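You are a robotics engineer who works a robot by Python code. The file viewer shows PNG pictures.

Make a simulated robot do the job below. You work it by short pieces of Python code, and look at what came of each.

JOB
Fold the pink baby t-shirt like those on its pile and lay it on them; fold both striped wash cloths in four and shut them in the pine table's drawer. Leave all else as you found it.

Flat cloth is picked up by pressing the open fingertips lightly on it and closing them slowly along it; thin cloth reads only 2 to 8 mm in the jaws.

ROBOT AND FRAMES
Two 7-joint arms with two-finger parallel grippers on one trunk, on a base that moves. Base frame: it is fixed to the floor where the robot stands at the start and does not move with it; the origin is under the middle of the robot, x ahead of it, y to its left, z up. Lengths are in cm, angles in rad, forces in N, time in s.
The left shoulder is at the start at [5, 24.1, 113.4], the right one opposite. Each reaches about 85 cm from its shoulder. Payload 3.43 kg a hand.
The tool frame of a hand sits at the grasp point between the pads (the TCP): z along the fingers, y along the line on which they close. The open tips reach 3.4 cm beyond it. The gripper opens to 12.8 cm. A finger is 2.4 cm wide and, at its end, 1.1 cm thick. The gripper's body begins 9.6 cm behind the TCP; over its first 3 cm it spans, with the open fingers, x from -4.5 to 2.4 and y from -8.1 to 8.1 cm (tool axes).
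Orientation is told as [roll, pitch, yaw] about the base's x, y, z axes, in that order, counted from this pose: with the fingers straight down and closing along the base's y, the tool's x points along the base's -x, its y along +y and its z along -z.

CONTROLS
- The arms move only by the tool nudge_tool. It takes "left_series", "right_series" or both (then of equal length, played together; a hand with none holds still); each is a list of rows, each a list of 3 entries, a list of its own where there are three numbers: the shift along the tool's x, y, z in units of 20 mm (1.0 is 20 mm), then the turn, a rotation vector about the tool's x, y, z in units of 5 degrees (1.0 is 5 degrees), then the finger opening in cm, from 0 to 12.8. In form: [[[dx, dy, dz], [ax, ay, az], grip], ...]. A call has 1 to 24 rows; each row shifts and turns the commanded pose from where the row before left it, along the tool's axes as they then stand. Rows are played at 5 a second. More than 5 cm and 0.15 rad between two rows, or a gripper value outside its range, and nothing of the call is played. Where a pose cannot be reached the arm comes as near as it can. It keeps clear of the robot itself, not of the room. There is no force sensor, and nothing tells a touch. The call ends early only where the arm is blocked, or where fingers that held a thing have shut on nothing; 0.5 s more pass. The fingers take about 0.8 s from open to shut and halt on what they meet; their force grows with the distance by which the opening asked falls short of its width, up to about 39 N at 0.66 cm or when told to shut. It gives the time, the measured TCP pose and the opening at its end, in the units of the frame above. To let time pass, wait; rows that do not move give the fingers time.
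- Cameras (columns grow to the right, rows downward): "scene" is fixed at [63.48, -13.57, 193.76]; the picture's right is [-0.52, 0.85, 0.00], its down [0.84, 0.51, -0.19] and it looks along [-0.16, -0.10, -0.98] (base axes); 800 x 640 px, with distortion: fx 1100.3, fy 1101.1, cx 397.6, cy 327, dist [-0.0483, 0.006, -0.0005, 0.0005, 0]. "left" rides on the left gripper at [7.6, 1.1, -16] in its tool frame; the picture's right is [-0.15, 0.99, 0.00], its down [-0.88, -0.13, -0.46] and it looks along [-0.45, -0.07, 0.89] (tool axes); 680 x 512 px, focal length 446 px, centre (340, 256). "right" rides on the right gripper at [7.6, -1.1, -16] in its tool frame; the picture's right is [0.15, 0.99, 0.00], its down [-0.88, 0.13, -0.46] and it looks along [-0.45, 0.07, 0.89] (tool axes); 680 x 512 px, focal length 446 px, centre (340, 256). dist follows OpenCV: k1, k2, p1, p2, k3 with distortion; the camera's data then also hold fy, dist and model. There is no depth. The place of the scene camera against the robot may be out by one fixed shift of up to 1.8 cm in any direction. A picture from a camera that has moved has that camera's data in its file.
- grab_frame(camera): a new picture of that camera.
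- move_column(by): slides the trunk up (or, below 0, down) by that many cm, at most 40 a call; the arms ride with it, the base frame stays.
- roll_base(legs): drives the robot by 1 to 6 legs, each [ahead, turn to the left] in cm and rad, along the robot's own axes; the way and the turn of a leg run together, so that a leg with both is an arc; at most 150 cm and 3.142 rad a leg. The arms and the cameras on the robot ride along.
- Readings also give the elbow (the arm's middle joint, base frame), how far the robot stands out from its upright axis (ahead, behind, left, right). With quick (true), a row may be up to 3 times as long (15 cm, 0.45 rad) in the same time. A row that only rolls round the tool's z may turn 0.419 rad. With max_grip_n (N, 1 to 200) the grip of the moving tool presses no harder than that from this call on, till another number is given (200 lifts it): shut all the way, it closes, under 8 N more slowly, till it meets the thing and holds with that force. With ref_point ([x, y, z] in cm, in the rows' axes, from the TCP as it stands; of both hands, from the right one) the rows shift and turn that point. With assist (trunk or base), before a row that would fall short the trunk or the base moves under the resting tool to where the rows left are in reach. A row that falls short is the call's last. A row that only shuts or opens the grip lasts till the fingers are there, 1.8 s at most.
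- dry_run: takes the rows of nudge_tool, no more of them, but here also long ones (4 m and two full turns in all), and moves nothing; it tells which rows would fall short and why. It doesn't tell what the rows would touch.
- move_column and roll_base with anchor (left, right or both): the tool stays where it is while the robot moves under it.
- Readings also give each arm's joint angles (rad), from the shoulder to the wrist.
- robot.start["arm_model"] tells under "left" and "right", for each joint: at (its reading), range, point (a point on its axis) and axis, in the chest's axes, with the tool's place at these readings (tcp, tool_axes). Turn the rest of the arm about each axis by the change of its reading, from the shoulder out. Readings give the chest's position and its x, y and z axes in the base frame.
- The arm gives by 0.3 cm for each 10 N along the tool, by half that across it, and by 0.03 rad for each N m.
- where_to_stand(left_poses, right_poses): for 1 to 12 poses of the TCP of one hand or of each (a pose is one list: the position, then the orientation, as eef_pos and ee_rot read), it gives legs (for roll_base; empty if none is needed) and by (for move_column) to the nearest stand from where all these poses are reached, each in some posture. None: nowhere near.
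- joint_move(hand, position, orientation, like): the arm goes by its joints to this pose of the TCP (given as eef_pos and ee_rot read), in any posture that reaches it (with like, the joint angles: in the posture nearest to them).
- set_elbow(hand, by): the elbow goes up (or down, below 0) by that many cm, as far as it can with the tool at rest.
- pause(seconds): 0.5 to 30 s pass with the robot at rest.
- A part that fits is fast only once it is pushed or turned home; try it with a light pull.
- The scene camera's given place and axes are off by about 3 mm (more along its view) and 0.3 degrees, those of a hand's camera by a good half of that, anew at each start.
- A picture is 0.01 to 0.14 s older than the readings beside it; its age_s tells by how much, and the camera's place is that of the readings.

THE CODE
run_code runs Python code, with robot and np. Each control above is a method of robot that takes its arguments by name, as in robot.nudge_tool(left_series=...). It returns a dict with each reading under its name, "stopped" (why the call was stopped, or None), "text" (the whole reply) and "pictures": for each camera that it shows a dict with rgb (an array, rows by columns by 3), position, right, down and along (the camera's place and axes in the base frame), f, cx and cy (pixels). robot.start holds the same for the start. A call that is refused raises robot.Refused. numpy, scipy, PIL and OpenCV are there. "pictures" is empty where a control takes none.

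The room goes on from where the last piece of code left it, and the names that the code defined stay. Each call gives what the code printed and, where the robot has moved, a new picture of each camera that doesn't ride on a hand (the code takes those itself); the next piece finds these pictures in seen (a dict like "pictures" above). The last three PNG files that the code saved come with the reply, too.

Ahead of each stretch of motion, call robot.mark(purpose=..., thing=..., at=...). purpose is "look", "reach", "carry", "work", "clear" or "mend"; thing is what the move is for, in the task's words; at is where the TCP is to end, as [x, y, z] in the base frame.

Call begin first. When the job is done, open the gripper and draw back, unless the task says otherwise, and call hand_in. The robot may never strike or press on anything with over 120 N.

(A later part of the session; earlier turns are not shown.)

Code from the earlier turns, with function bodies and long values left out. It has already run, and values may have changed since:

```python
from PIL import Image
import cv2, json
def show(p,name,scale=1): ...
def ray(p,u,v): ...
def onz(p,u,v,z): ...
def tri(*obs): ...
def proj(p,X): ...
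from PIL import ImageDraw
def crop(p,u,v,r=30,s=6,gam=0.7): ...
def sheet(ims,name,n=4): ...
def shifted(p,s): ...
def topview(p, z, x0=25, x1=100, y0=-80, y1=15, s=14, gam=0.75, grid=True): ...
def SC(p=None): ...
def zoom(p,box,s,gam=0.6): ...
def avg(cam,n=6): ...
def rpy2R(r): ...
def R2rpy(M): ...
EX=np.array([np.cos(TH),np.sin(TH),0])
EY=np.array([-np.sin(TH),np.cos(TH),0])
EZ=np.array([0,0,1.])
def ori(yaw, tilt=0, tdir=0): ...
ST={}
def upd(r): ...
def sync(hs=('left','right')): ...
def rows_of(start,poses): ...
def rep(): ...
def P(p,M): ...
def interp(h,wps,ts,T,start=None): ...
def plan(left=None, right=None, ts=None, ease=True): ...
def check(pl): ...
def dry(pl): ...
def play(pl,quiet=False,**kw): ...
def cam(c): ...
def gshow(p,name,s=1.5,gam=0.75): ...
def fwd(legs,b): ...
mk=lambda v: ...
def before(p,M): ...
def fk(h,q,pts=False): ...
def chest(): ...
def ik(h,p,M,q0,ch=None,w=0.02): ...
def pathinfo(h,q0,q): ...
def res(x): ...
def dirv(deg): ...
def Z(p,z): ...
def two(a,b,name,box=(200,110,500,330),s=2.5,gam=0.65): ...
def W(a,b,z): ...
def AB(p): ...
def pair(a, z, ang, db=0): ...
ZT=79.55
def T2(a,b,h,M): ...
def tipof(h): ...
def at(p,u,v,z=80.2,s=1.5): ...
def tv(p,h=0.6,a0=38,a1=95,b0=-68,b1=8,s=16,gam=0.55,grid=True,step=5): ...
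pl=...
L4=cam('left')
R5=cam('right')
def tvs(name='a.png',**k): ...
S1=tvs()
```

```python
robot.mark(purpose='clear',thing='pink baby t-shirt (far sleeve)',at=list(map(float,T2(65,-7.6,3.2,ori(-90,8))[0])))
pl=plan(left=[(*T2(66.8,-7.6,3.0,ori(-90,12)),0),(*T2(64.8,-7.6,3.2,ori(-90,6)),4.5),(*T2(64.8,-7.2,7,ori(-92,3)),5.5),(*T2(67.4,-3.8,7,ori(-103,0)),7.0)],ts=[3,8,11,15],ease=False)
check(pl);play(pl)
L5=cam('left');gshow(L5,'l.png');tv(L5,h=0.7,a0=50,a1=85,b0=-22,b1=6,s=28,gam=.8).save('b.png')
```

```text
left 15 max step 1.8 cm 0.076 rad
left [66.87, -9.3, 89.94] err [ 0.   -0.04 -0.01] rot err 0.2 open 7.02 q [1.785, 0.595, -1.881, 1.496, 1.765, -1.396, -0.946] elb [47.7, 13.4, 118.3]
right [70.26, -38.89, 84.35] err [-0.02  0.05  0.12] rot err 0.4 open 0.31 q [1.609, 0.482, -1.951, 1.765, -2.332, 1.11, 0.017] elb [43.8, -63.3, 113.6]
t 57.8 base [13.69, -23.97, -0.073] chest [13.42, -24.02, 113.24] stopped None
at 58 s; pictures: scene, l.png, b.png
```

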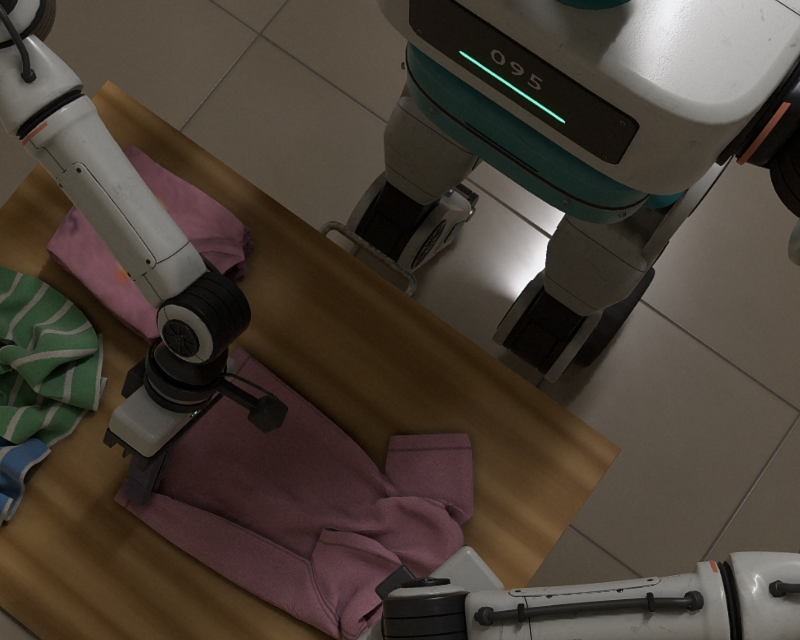

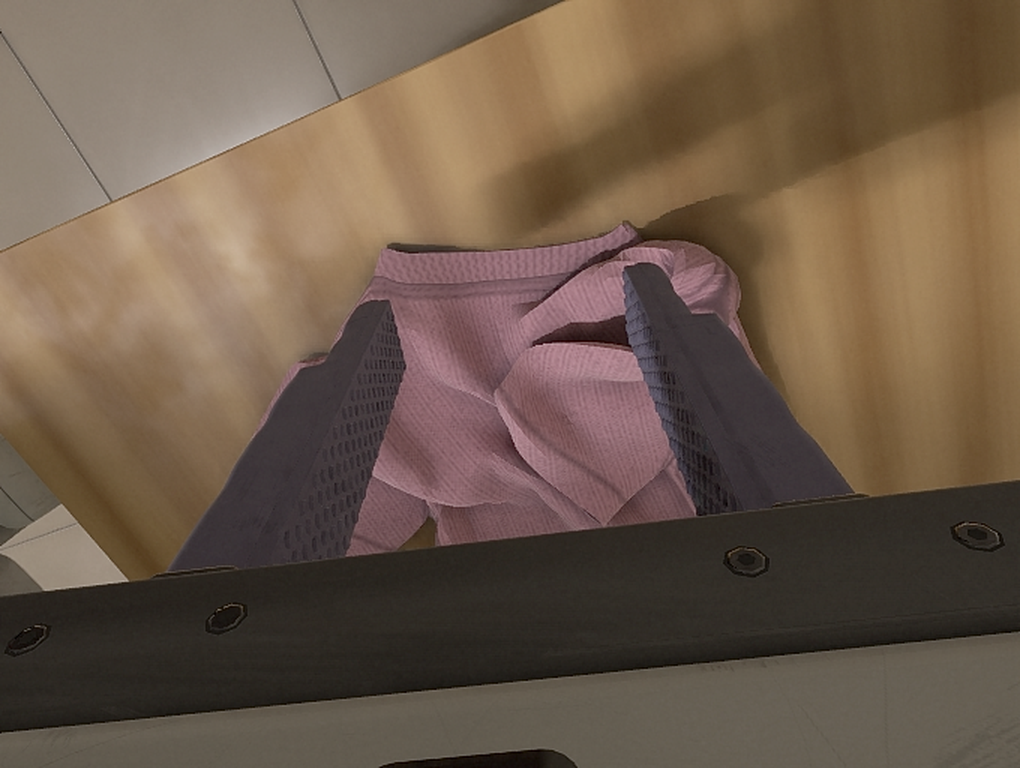

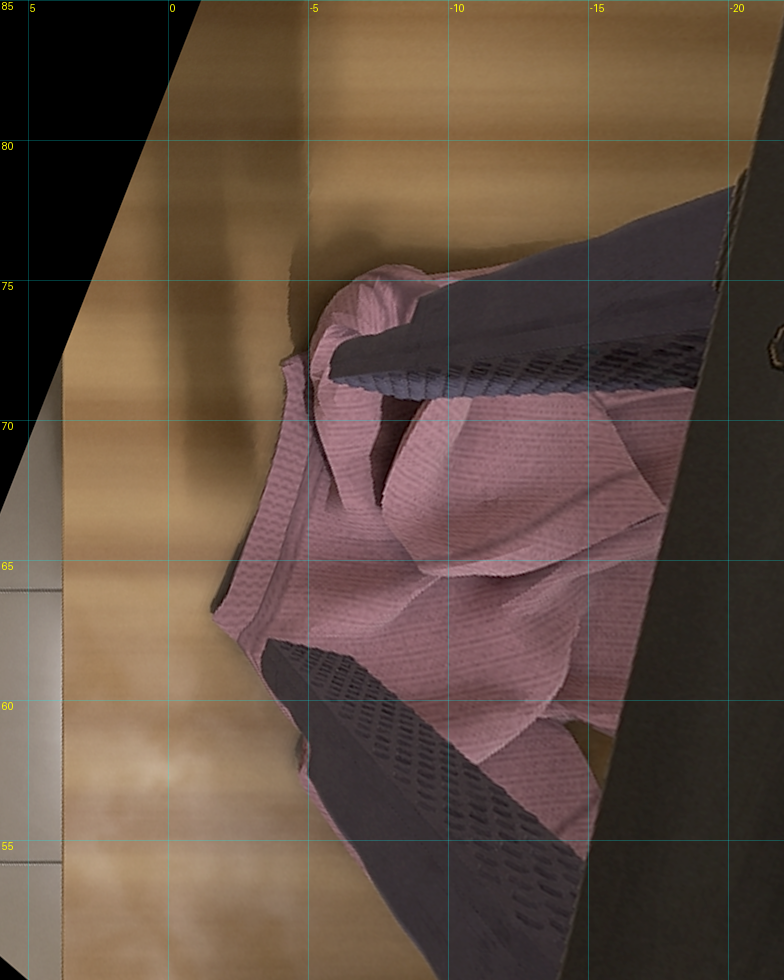

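```python
robot.mark(purpose='work',thing='pink baby t-shirt (smooth it out at the collar)',at=list(map(float,T2(70.8,0.2,0.45,ori(-90))[0])))
pl=plan(left=[(*T2(67.5,-3.4,2.0,ori(-104)),6.6),(*T2(67.5,-3.4,0.45,ori(-104)),6.6)],ts=[4,7]);play(pl)
a=cam('left')
pl=plan(left=[(*T2(70.8,0.2,0.45,ori(-90)),6.6)],ts=[9]);play(pl)
L5=cam('left');two(a,L5,'h.png',box=(100,60,600,380),s=1.6);S1=tvs()
```

```text
left [67.11, -8.99, 83.71] err [ 0.11 -0.12  0.31] rot err 0.5 open 6.59 q [1.691, 0.579, -1.941, 1.473, 1.7, -1.278, -0.963] elb [48.2, 13.0, 115.6]
right [70.23, -38.89, 84.36] err [-0.05  0.05  0.13] rot err 0.4 open 0.31 q [1.613, 0.482, -1.951, 1.766, -2.328, 1.112, 0.016] elb [43.8, -63.3, 113.5]
t 59.7 base [13.69, -23.97, -0.073] chest [13.36, -24.03, 113.07] stopped None
left [70.59, -5.83, 83.71] err [ 0.01 -0.28  0.31] rot err 0.6 open 6.63 q [1.674, 0.578, -1.941, 1.307, 1.74, -1.288, -0.894] elb [48.3, 12.9, 115.2]
right [70.22, -38.86, 84.33] err [-0.06  0.08  0.1 ] rot err 0.5 open 0.31 q [1.611, 0.482, -1.951, 1.766, -2.33, 1.11, 0.016] elb [43.8, -63.3, 113.5]
t 61.9 base [13.69, -23.96, -0.073] chest [13.36, -24.03, 113.08] stopped None
at 62 s; pictures: scene, h.png, a.png
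```

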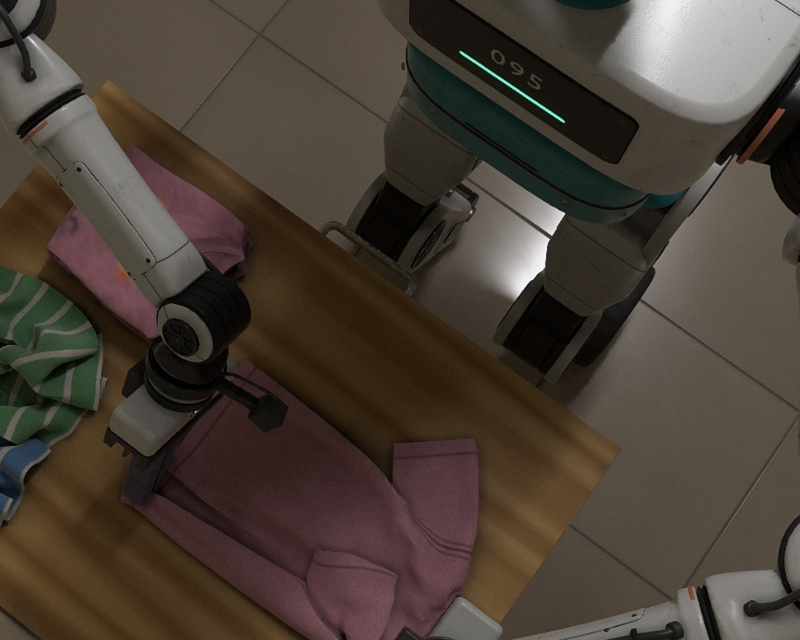

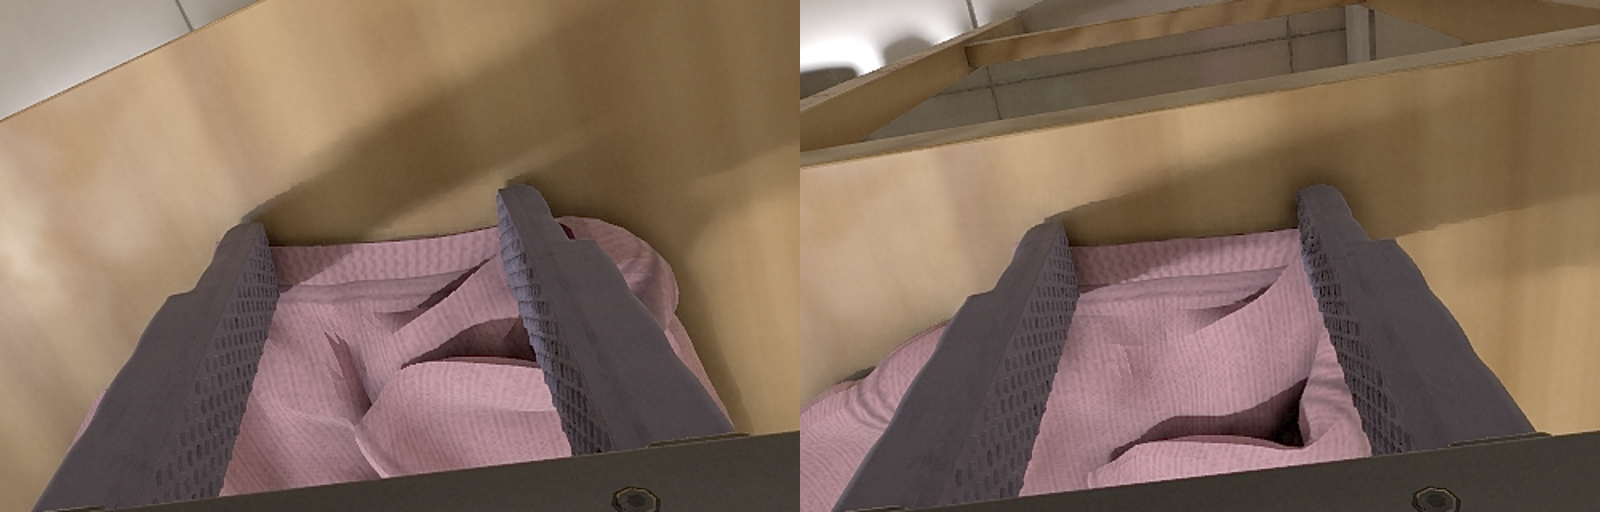

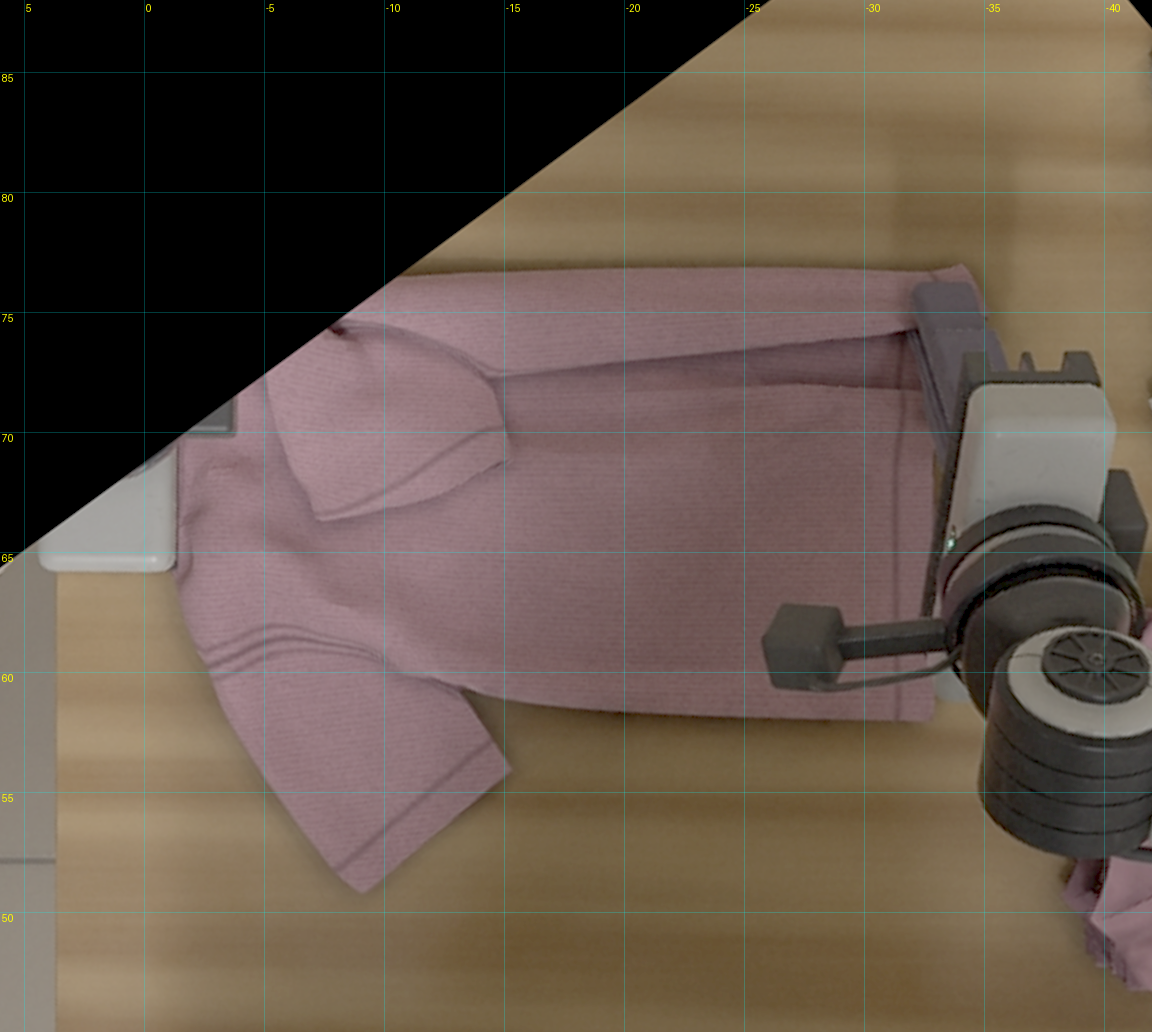

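```python
robot.mark(purpose='clear',thing='pink baby t-shirt (far hem corner)',at=list(map(float,T2(70,-32.5,8,ori(-90))[0])))
pl=plan(left=[(*T2(70.6,0.2,5,ori(-90)),6.6),(*T2(66,-2,9,ori(-86)),5.5),(*T2(60,-5,9,ori(-80)),4.4),(*T2(55,-7.5,8,ori(-75)),4.2),(*T2(52.6,-8.6,6,ori(-72)),4.2)],
        right=[(*T2(75.2,-33.0,1.7,ori(-90,20)),0),(*T2(75.0,-32.9,1.45,ori(-90,5)),0),(*T2(73.0,-32.9,1.5,ori(-90,2)),4.4),(*T2(72.8,-32.9,4.5,ori(-90)),4.8),(*T2(68,-32.4,8,ori(-90)),4.4)],ts=[3,6,13,16,20],ease=False)
check(pl);play(pl)
L5=cam('left');R5=cam('right');gshow(R5,'r.png');S1=tvs()
```

```text
left 20 max step 2.7 cm 0.029 rad
right 20 max step 2.0 cm 0.105 rad
left [51.79, -12.85, 88.99] err [ 0.06 -0.01  0.04] rot err 0.2 open 4.21 q [1.894, 0.675, -1.955, 2.098, 1.705, -1.292, 0.094] elb [45.9, 15.6, 120.5]
right [65.08, -37.75, 91.03] err [-0.06  0.07  0.08] rot err 0.2 open 4.37 q [1.723, 0.37, -1.758, 1.374, -1.405, 1.471, -0.588] elb [45.1, -60.1, 117.3]
t 66.8 base [13.69, -23.97, -0.073] chest [13.42, -24.01, 113.16] stopped None
at 67 s; pictures: scene, r.png, a.png
```

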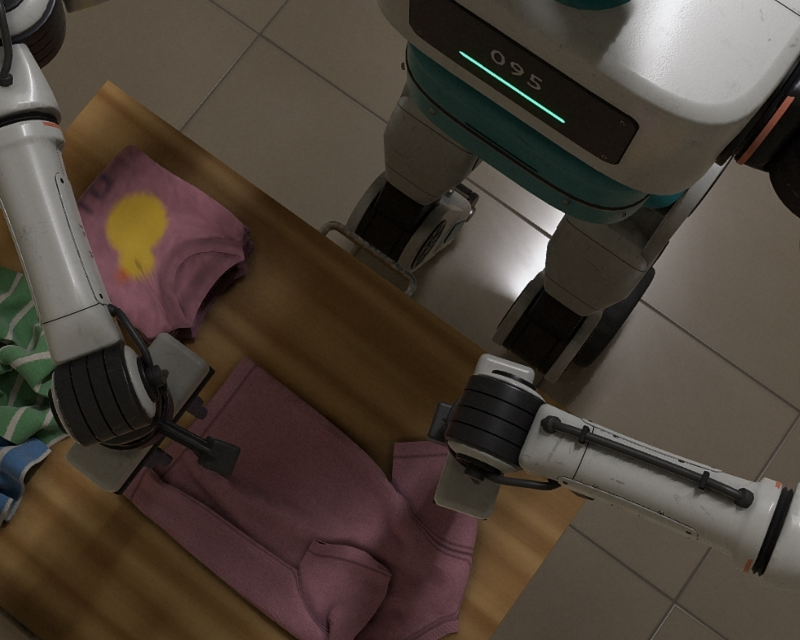

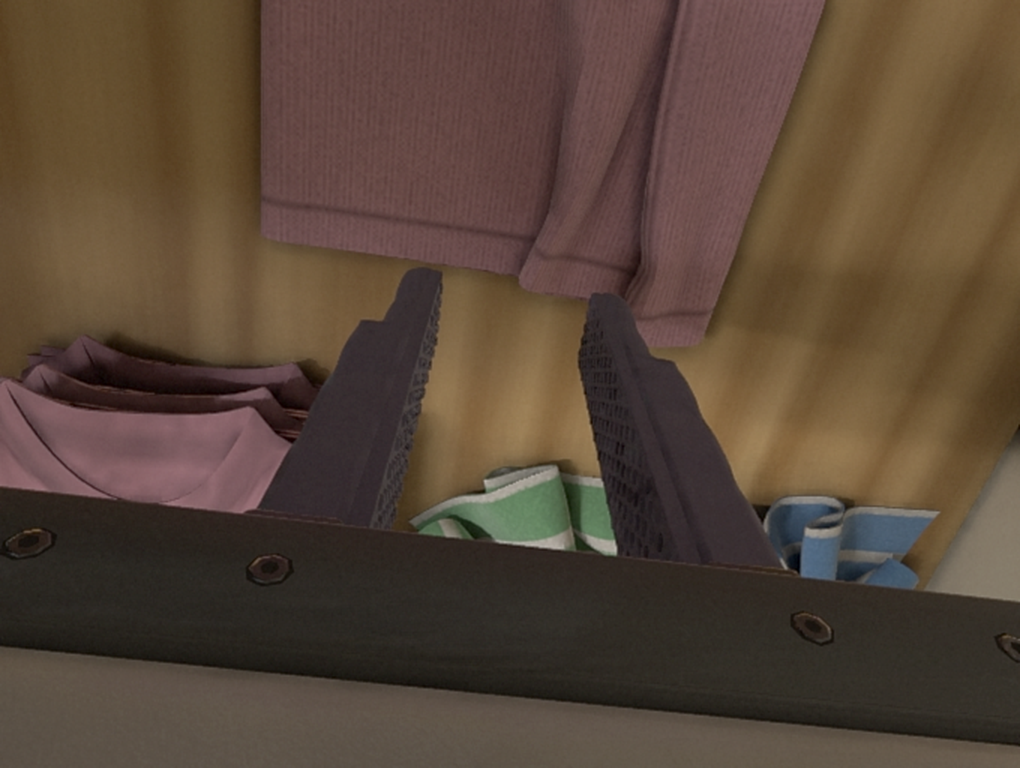

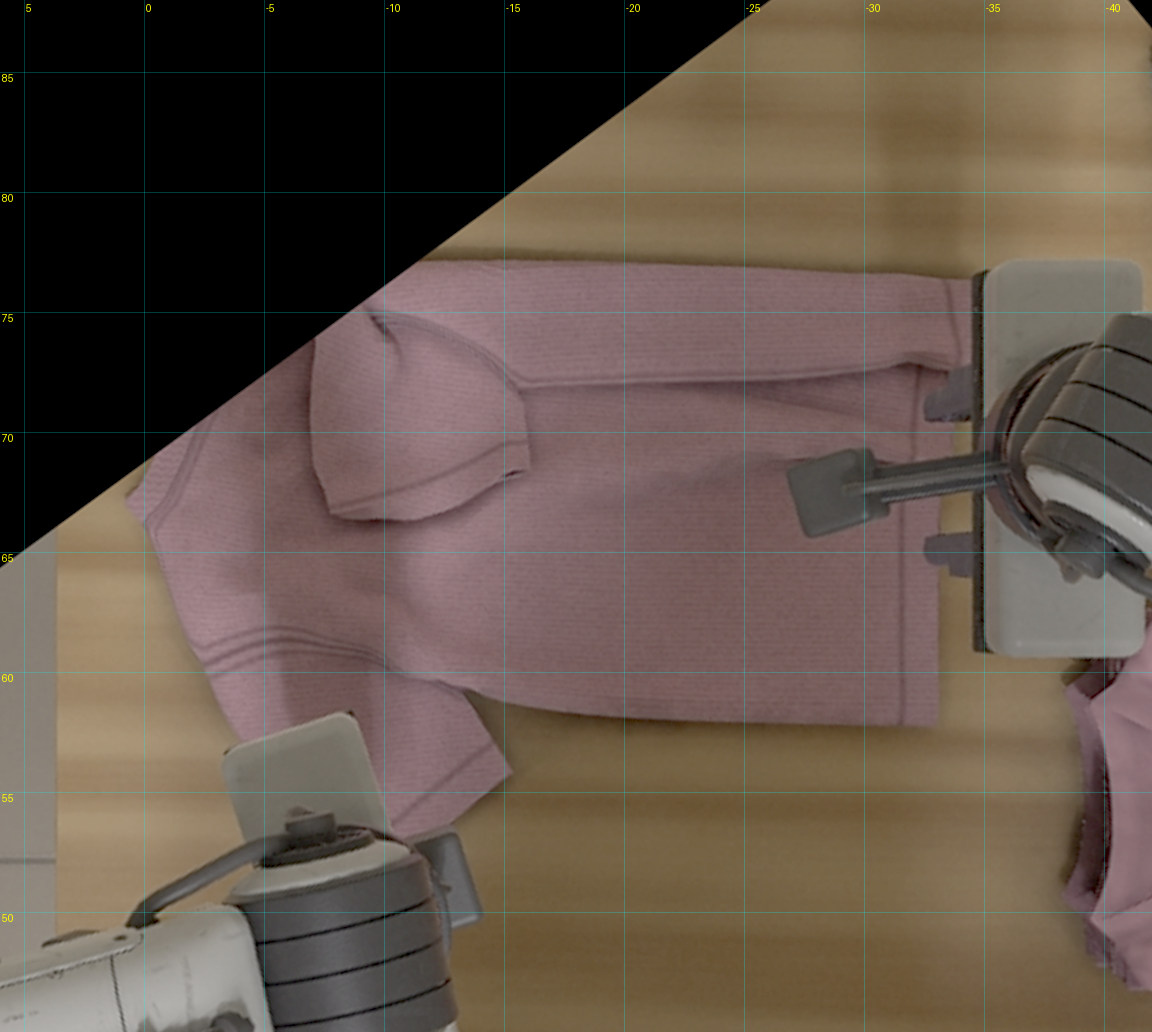

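```python
print('hem',at(R5,262,238));gshow(L5,'l.png')
tipS=np.array([50.8,-9.1]);hemS=np.array([57.8,-33.0])
def d2(deg): return np.array([np.cos(np.radians(deg)),np.sin(np.radians(deg))])
OPL,OPR=4.2,3.8
cl=tipS+d2(18)*(OPL/2-0.35)-d2(108)*0.2; cr=hemS+d2(0)*(OPR/2-0.45)+d2(90)*1.6
print(cl,cr)
robot.mark(purpose='reach',thing='pink baby t-shirt (near sleeve and hem corner)',at=list(map(float,T2(*cr,0.4,ori(-90))[0])))
pl=plan(left=[(*T2(*cl,4,ori(-72)),OPL),(*T2(*cl,1.5,ori(-72)),OPL),(*T2(*cl,0.4,ori(-72)),OPL)],right=[(*T2(cr[0]+.5,cr[1],5,ori(-90)),OPR),(*T2(*cr,1.5,ori(-90)),OPR),(*T2(*cr,0.4,ori(-90)),OPR)],ts=[6,9,12])
play(pl)
two(cam('left'),cam('right'),'h.png')
```

```text
hem [ 57.96 -33.24  80.2 ]
[52.5261523  -8.74943156] [ 59.25 -31.4 ]
left [51.68, -13.04, 83.61] err [ 0.04 -0.05  0.26] rot err 0.4 open 4.21 q [1.778, 0.646, -2.014, 2.08, 1.559, -1.21, 0.14] elb [47.0, 14.9, 117.7]
right [56.47, -36.06, 83.62] err [-0.03  0.05  0.27] rot err 0.5 open 3.94 q [1.627, 0.463, -1.829, 1.752, -1.566, 1.325, -0.286] elb [44.1, -62.7, 114.3]
t 69.5 base [13.69, -23.97, -0.073] chest [13.35, -24.02, 113.18] stopped None
at 70 s; pictures: scene, l.png, h.png
```

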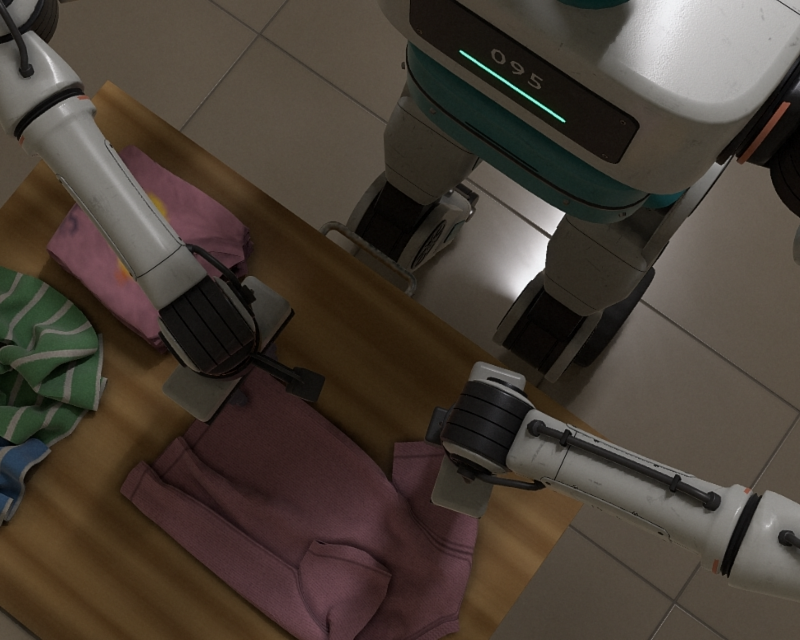

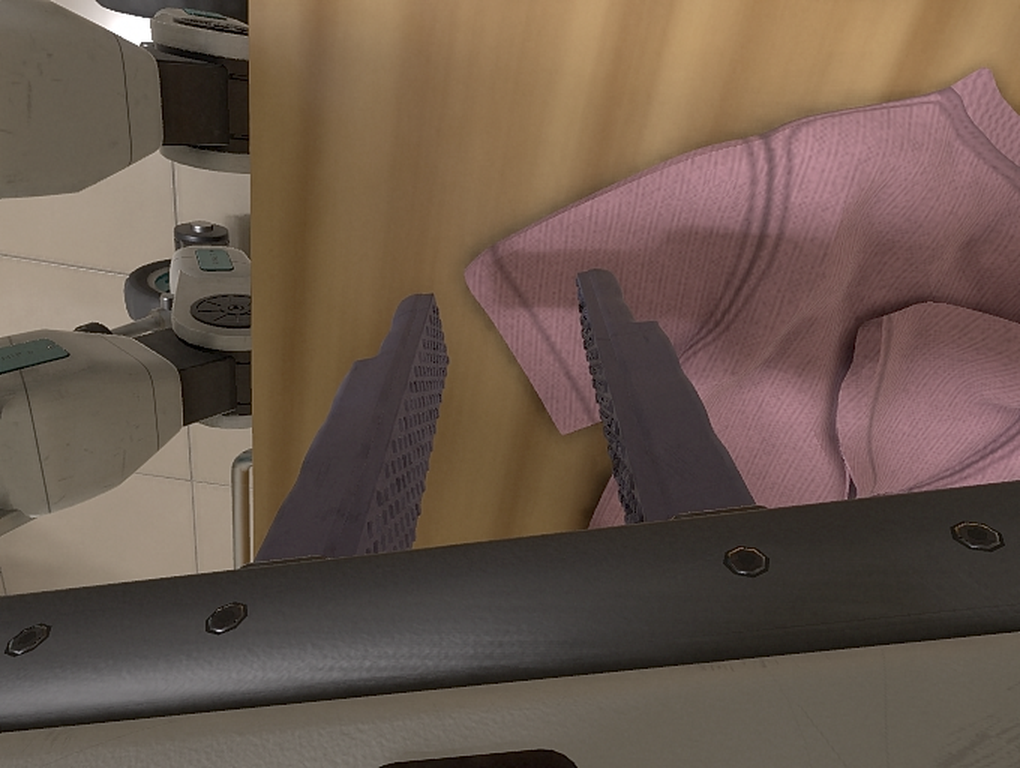

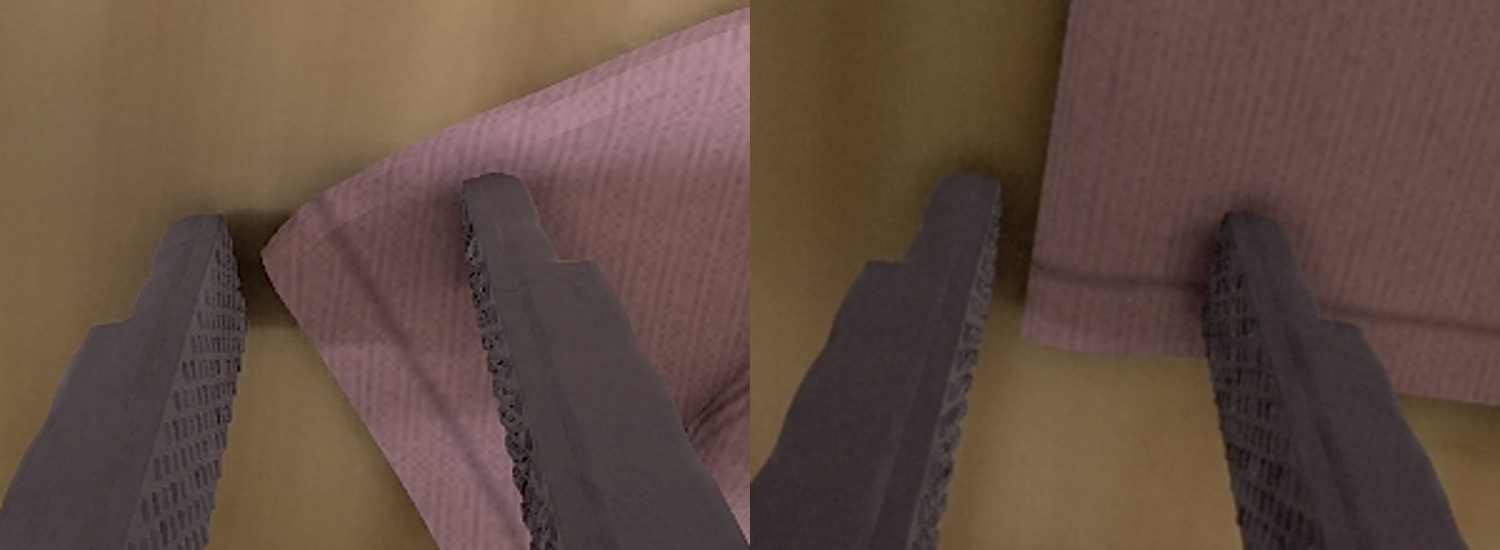

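```python
def pinch(hs,n=7):
    return play(plan(**{h:[(None,None,0)] for h in hs},ts=[n],ease=False),quiet=True)
pinch(['left','right']);print(ST['left_opening'],ST['right_opening'])
robot.mark(purpose='work',thing='pink baby t-shirt (draw it smooth)',at=list(map(float,T2(cr[0]-4.5,cr[1],2.5,ori(-90))[0])))
pl=plan(left=[(*T2(cl[0]-4.5,cl[1]+0.2,2.5,ori(-76)),0)],right=[(*T2(cr[0]-4.5,cr[1],2.5,ori(-90)),0)],ts=[7]);play(pl)
two(cam('left'),cam('right'),'h.png',box=(180,20,680,380),s=1.6);S1=tvs()
```

```text
0.31 0.27
left [47.21, -12.45, 85.46] err [ 0.04 -0.03  0.01] rot err 0.1 open 0.27 q [1.831, 0.688, -2.007, 2.255, 1.56, -1.236, 0.194] elb [46.1, 16.0, 118.9]
right [51.96, -35.71, 85.49] err [-0.06  0.03  0.04] rot err 0.2 open 0.27 q [1.684, 0.499, -1.836, 1.939, -1.553, 1.34, -0.147] elb [43.5, -63.7, 115.9]
t 75.3 base [13.69, -23.97, -0.073] chest [13.43, -24.03, 113.26] stopped None
at 75 s; pictures: scene, h.png, a.png
```

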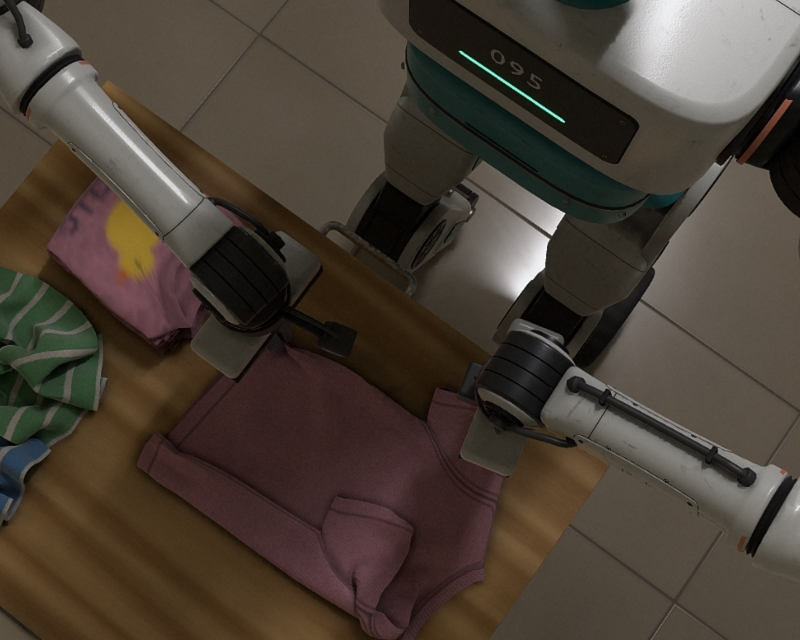

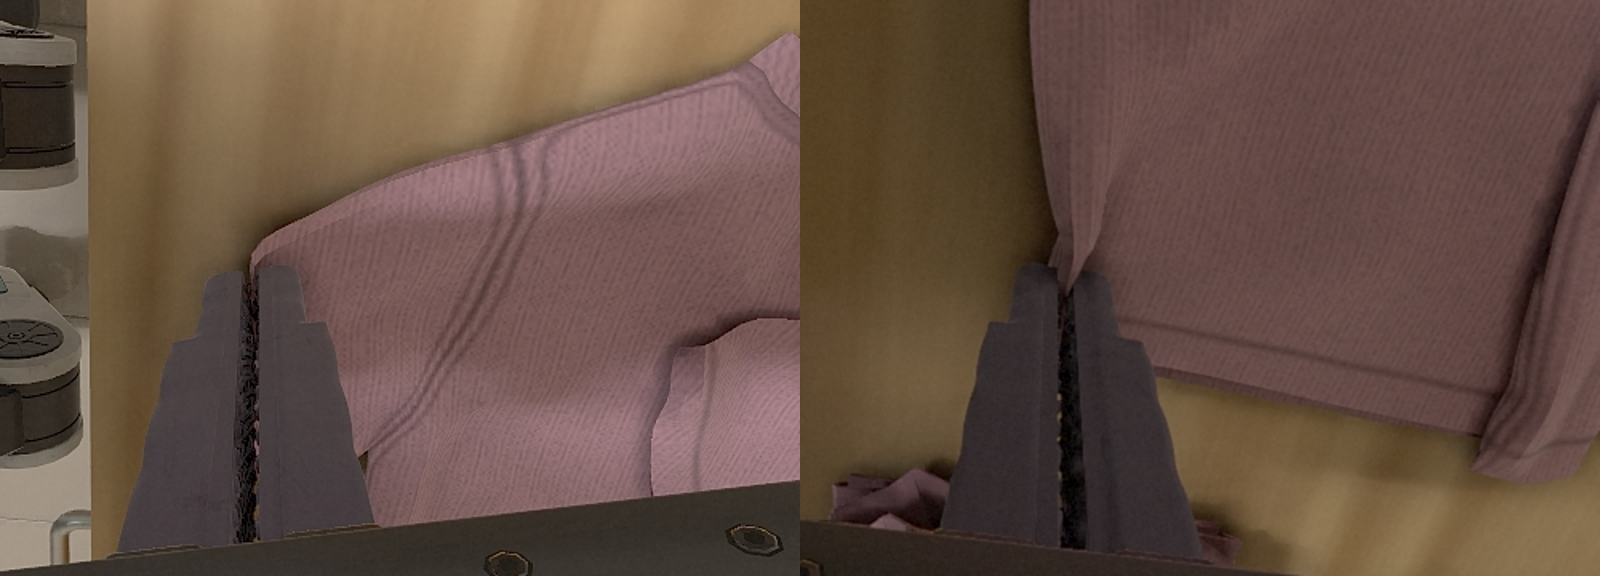

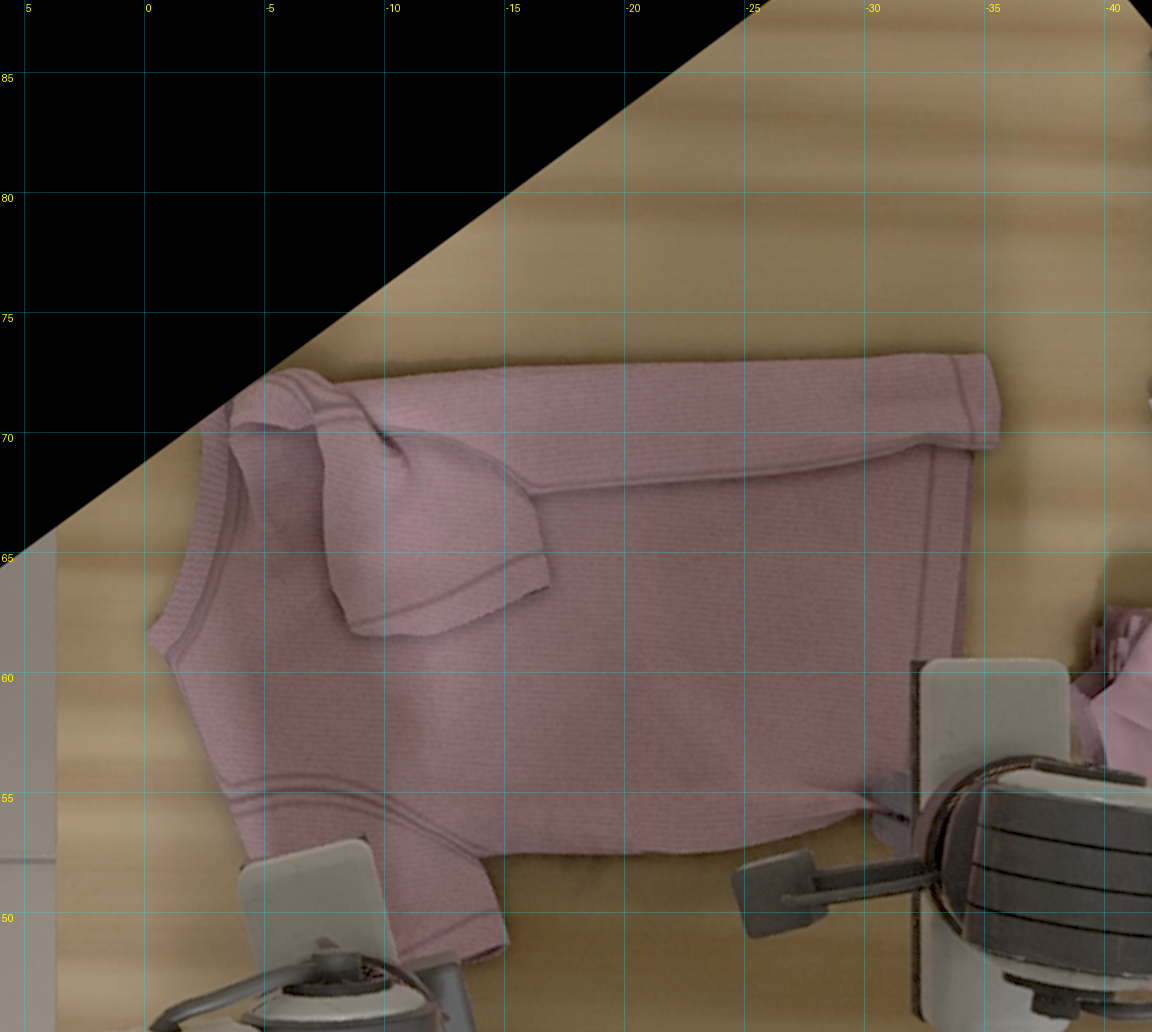

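```python
ob=lambda yaw,t: ori(yaw,t,180)
pl=plan(left=[(*T2(52,-8.4,8.6,ob(-80,0)),0),(*T2(58.5,-8.2,11.2,ob(-88,5)),0),(*T2(65,-7.9,9.0,ob(-96,12)),0),(*T2(68.4,-7.7,4.0,ob(-100,18)),0)],
        right=[(*T2(56.3,-31.5,4.3,ob(-90,8)),0),(*T2(59.3,-31.7,5.0,ob(-90,20)),0),(*T2(62,-31.8,4.0,ob(-90,32)),0),(*T2(61.7,-31.8,2.1,ob(-90,36)),0)],ts=[5,10,15,20])
robot.mark(purpose='work',thing='pink baby t-shirt (fold the near side in)',at=list(map(float,pl['left'][-1][0])))
dry(pl);play(pl)
two(cam('left'),cam('right'),'h.png',box=(80,20,580,380),s=1.6);S1=tvs()
```

```text
left 20 max step 1.9 cm 0.044 rad
right 20 max step 1.1 cm 0.050 rad
every row is in reach
left [68.6, -13.41, 86.77] err [ 0.   -0.09 -0.01] rot err 0.3 open 0.27 q [1.614, 0.23, -1.861, 0.834, 1.963, -1.66, -1.176] elb [51.2, 2.5, 114.0]
right [60.84, -36.79, 84.44] err [-0.06  0.08  0.04] rot err 0.4 open 0.23 q [1.461, 0.017, -1.772, 0.562, -1.129, 1.901, -1.004] elb [47.4, -49.4, 109.4]
t 79.8 base [13.69, -23.97, -0.073] chest [13.41, -24.03, 113.22] stopped None
at 80 s; pictures: scene, h.png, a.png
```

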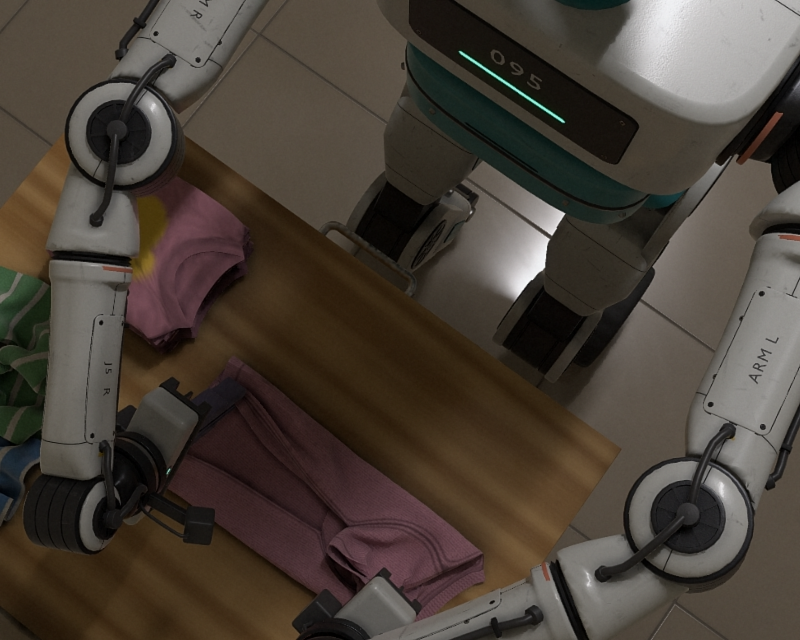

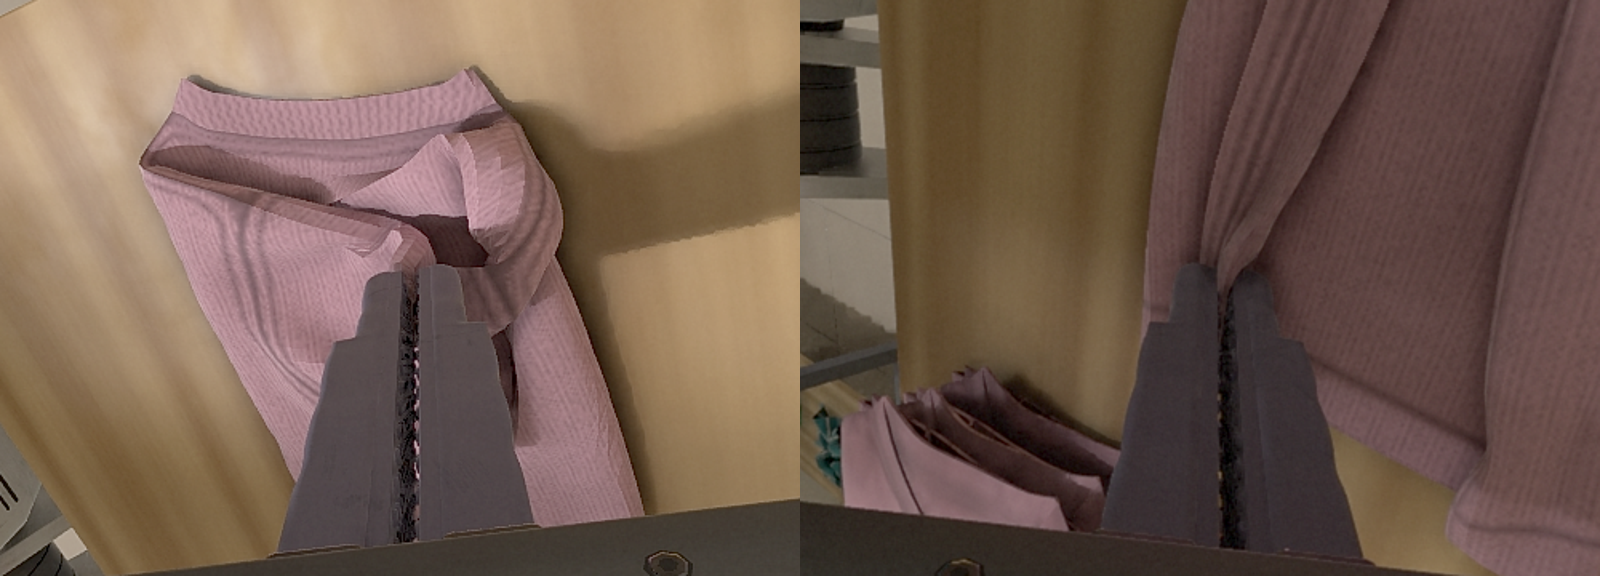

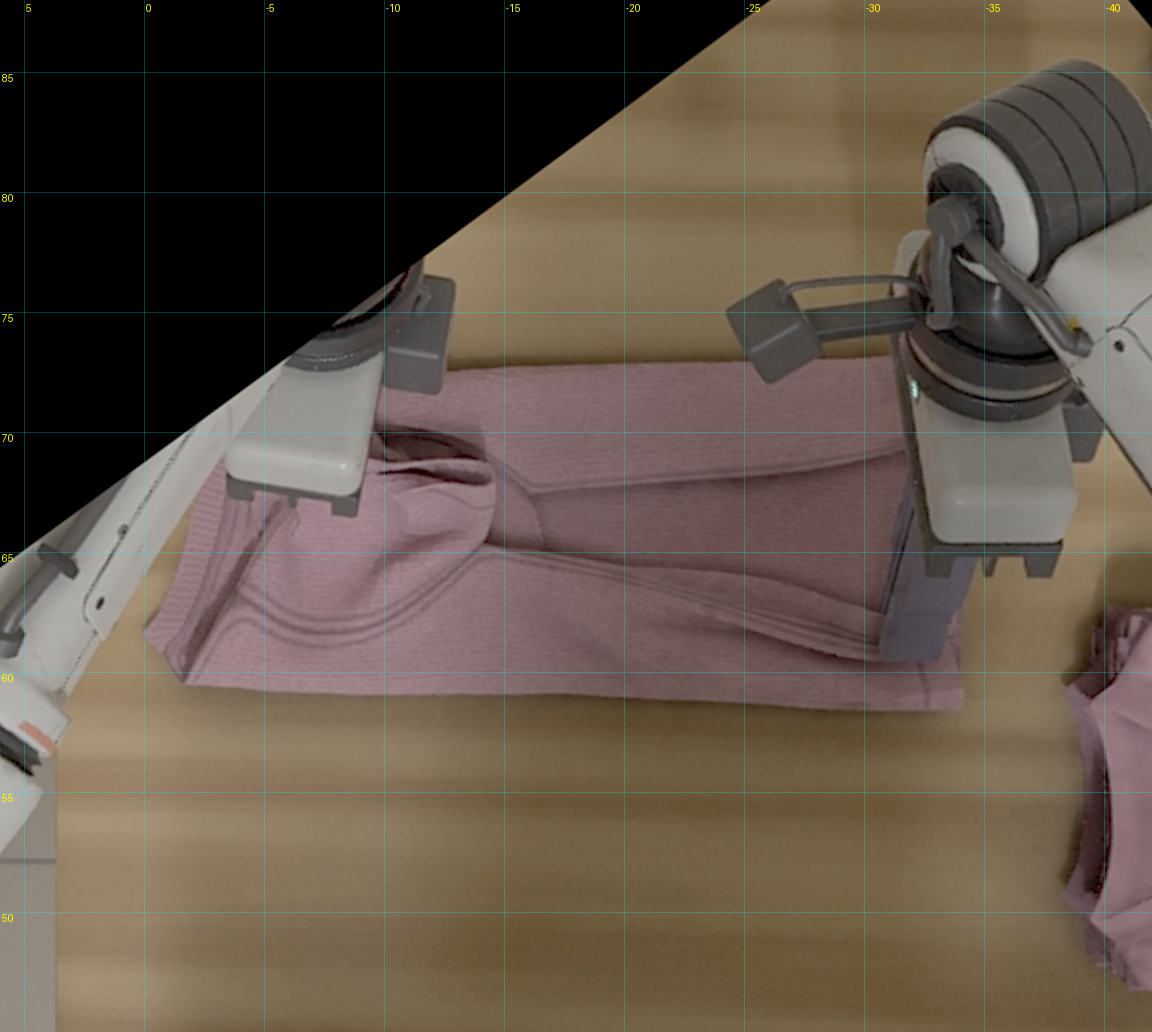

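```python
pl=plan(left=[(*T2(67.7,-7.8,2.6,ob(-98,15)),0),(*T2(69.6,-7.9,2.7,ob(-98,10)),4.0),(*T2(71.6,-8.0,3.2,ob(-96,5)),4.0),(*T2(72,-6,10,ob(-92,0)),4.0)],
        right=[(*T2(62.2,-31.9,1.6,ob(-90,18)),0),(*T2(64.2,-31.9,1.8,ob(-90,6)),4.0),(*T2(66.4,-31.9,2.0,ob(-90,0)),4.0),(*T2(66.8,-33,10,ob(-90,0)),4.0)],ts=[4,10,13,17],ease=False)
robot.mark(purpose='clear',thing='pink baby t-shirt (near side)',at=list(map(float,pl['right'][-1][0])))
check(pl);play(pl)
L5=cam('left');R5=cam('right');two(L5,R5,'h.png',box=(80,20,580,380),s=1.6);S1=tvs()
```

```text
left 17 max step 2.6 cm 0.031 rad
right 17 max step 3.0 cm 0.079 rad
left [71.34, -11.94, 92.92] err [ 0.07 -0.11 -0.03] rot err 0.1 open 4.02 q [1.815, 0.422, -1.888, 1.21, 1.857, -1.452, -0.878] elb [49.4, 8.4, 119.5]
right [63.87, -38.3, 92.96] err [-0.03  0.02  0.01] rot err 0.4 open 3.94 q [1.772, 0.412, -1.758, 1.443, -1.372, 1.485, -0.564] elb [44.3, -61.2, 118.6]
t 83.7 base [13.69, -23.97, -0.073] chest [13.44, -24.03, 113.11] stopped None
at 84 s; pictures: scene, h.png, a.png
```

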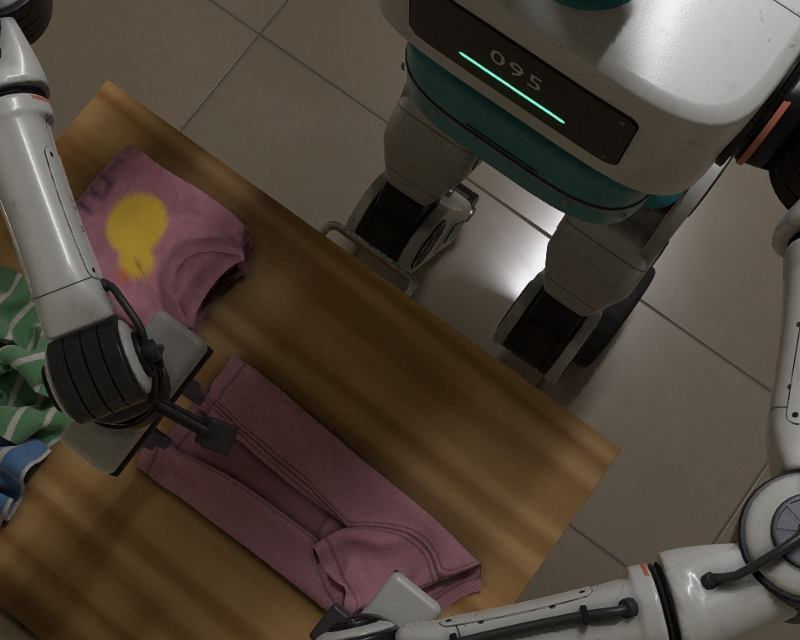

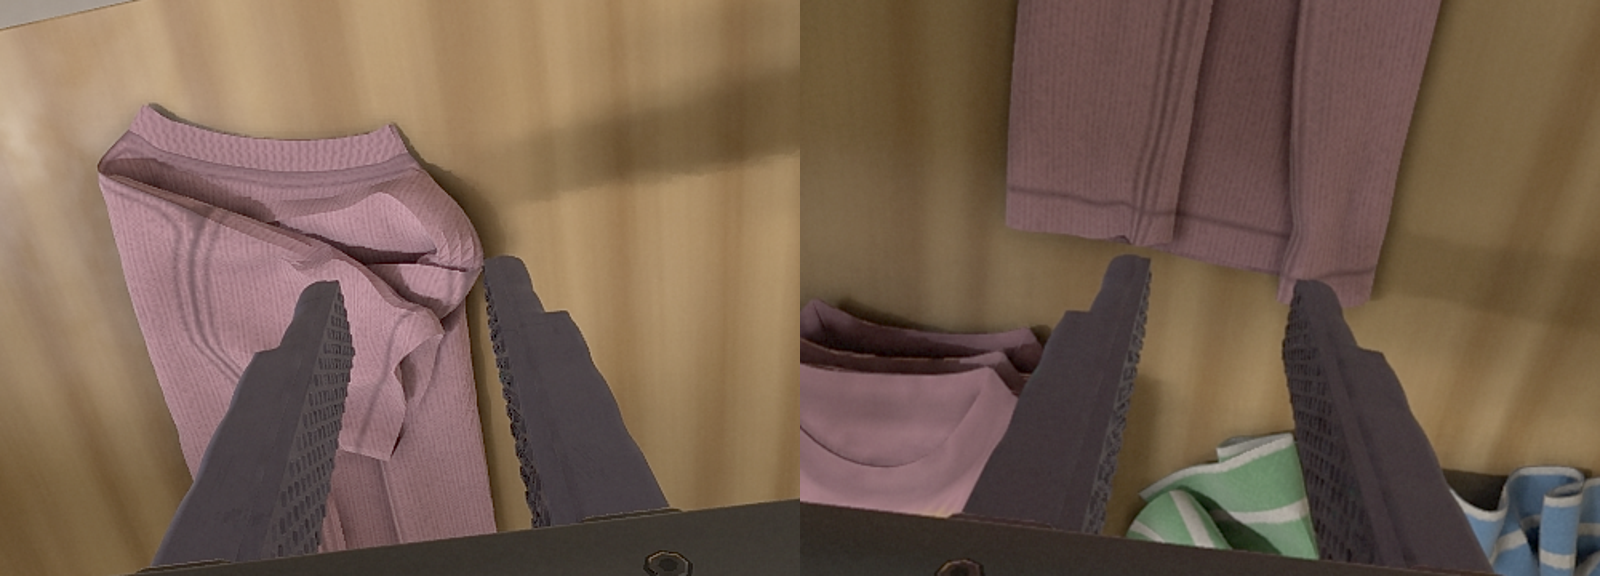

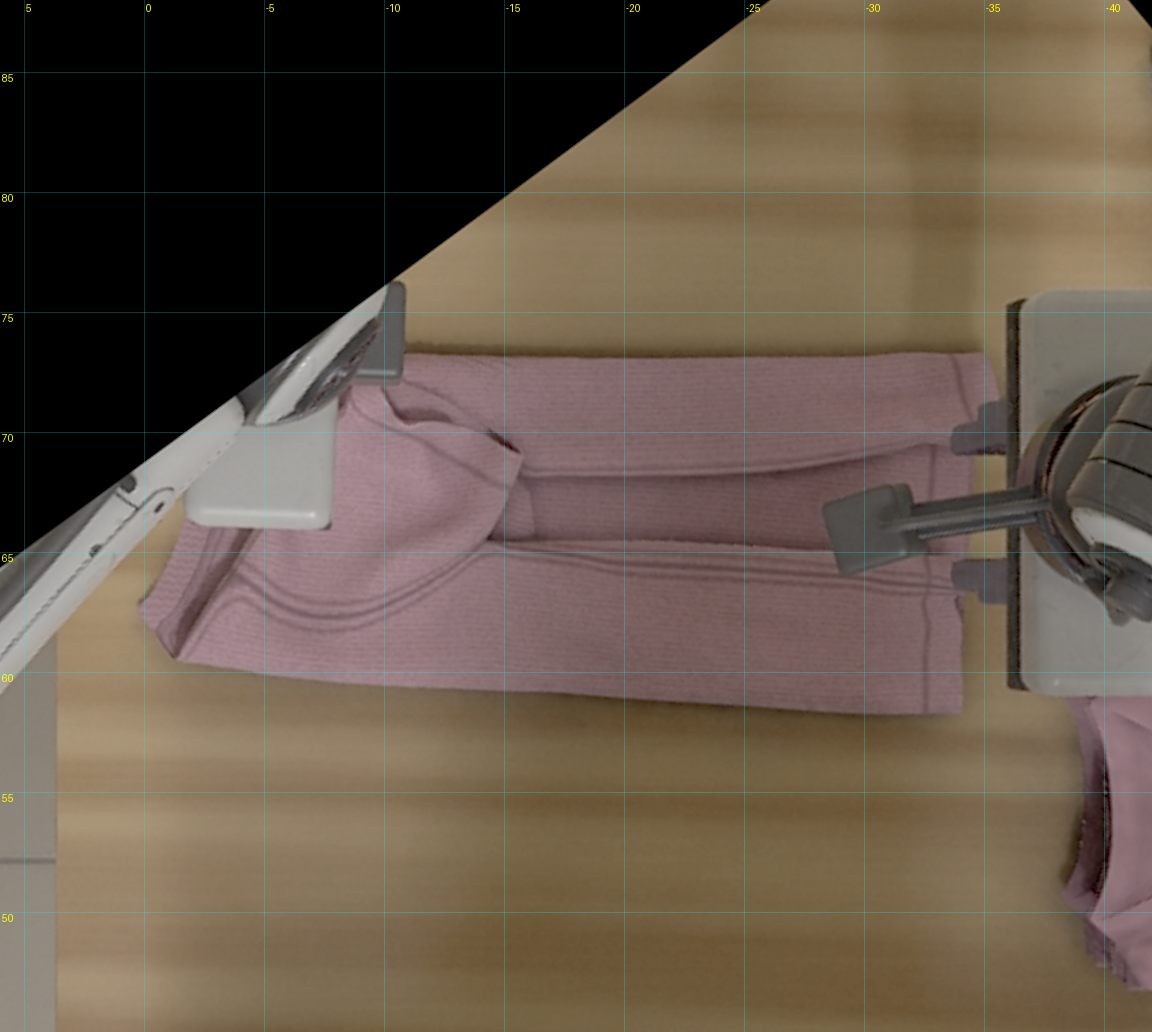

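```python
tv(L5,h=0.6,a0=54,a1=80,b0=-20,b1=5,s=30,gam=.8,step=2).save('a.png');tv(R5,h=0.6,a0=54,a1=80,b0=-45,b1=-20,s=30,gam=.6,step=2).save('b.png')
```

```text
at 84 s; pictures: a.png, b.png
```

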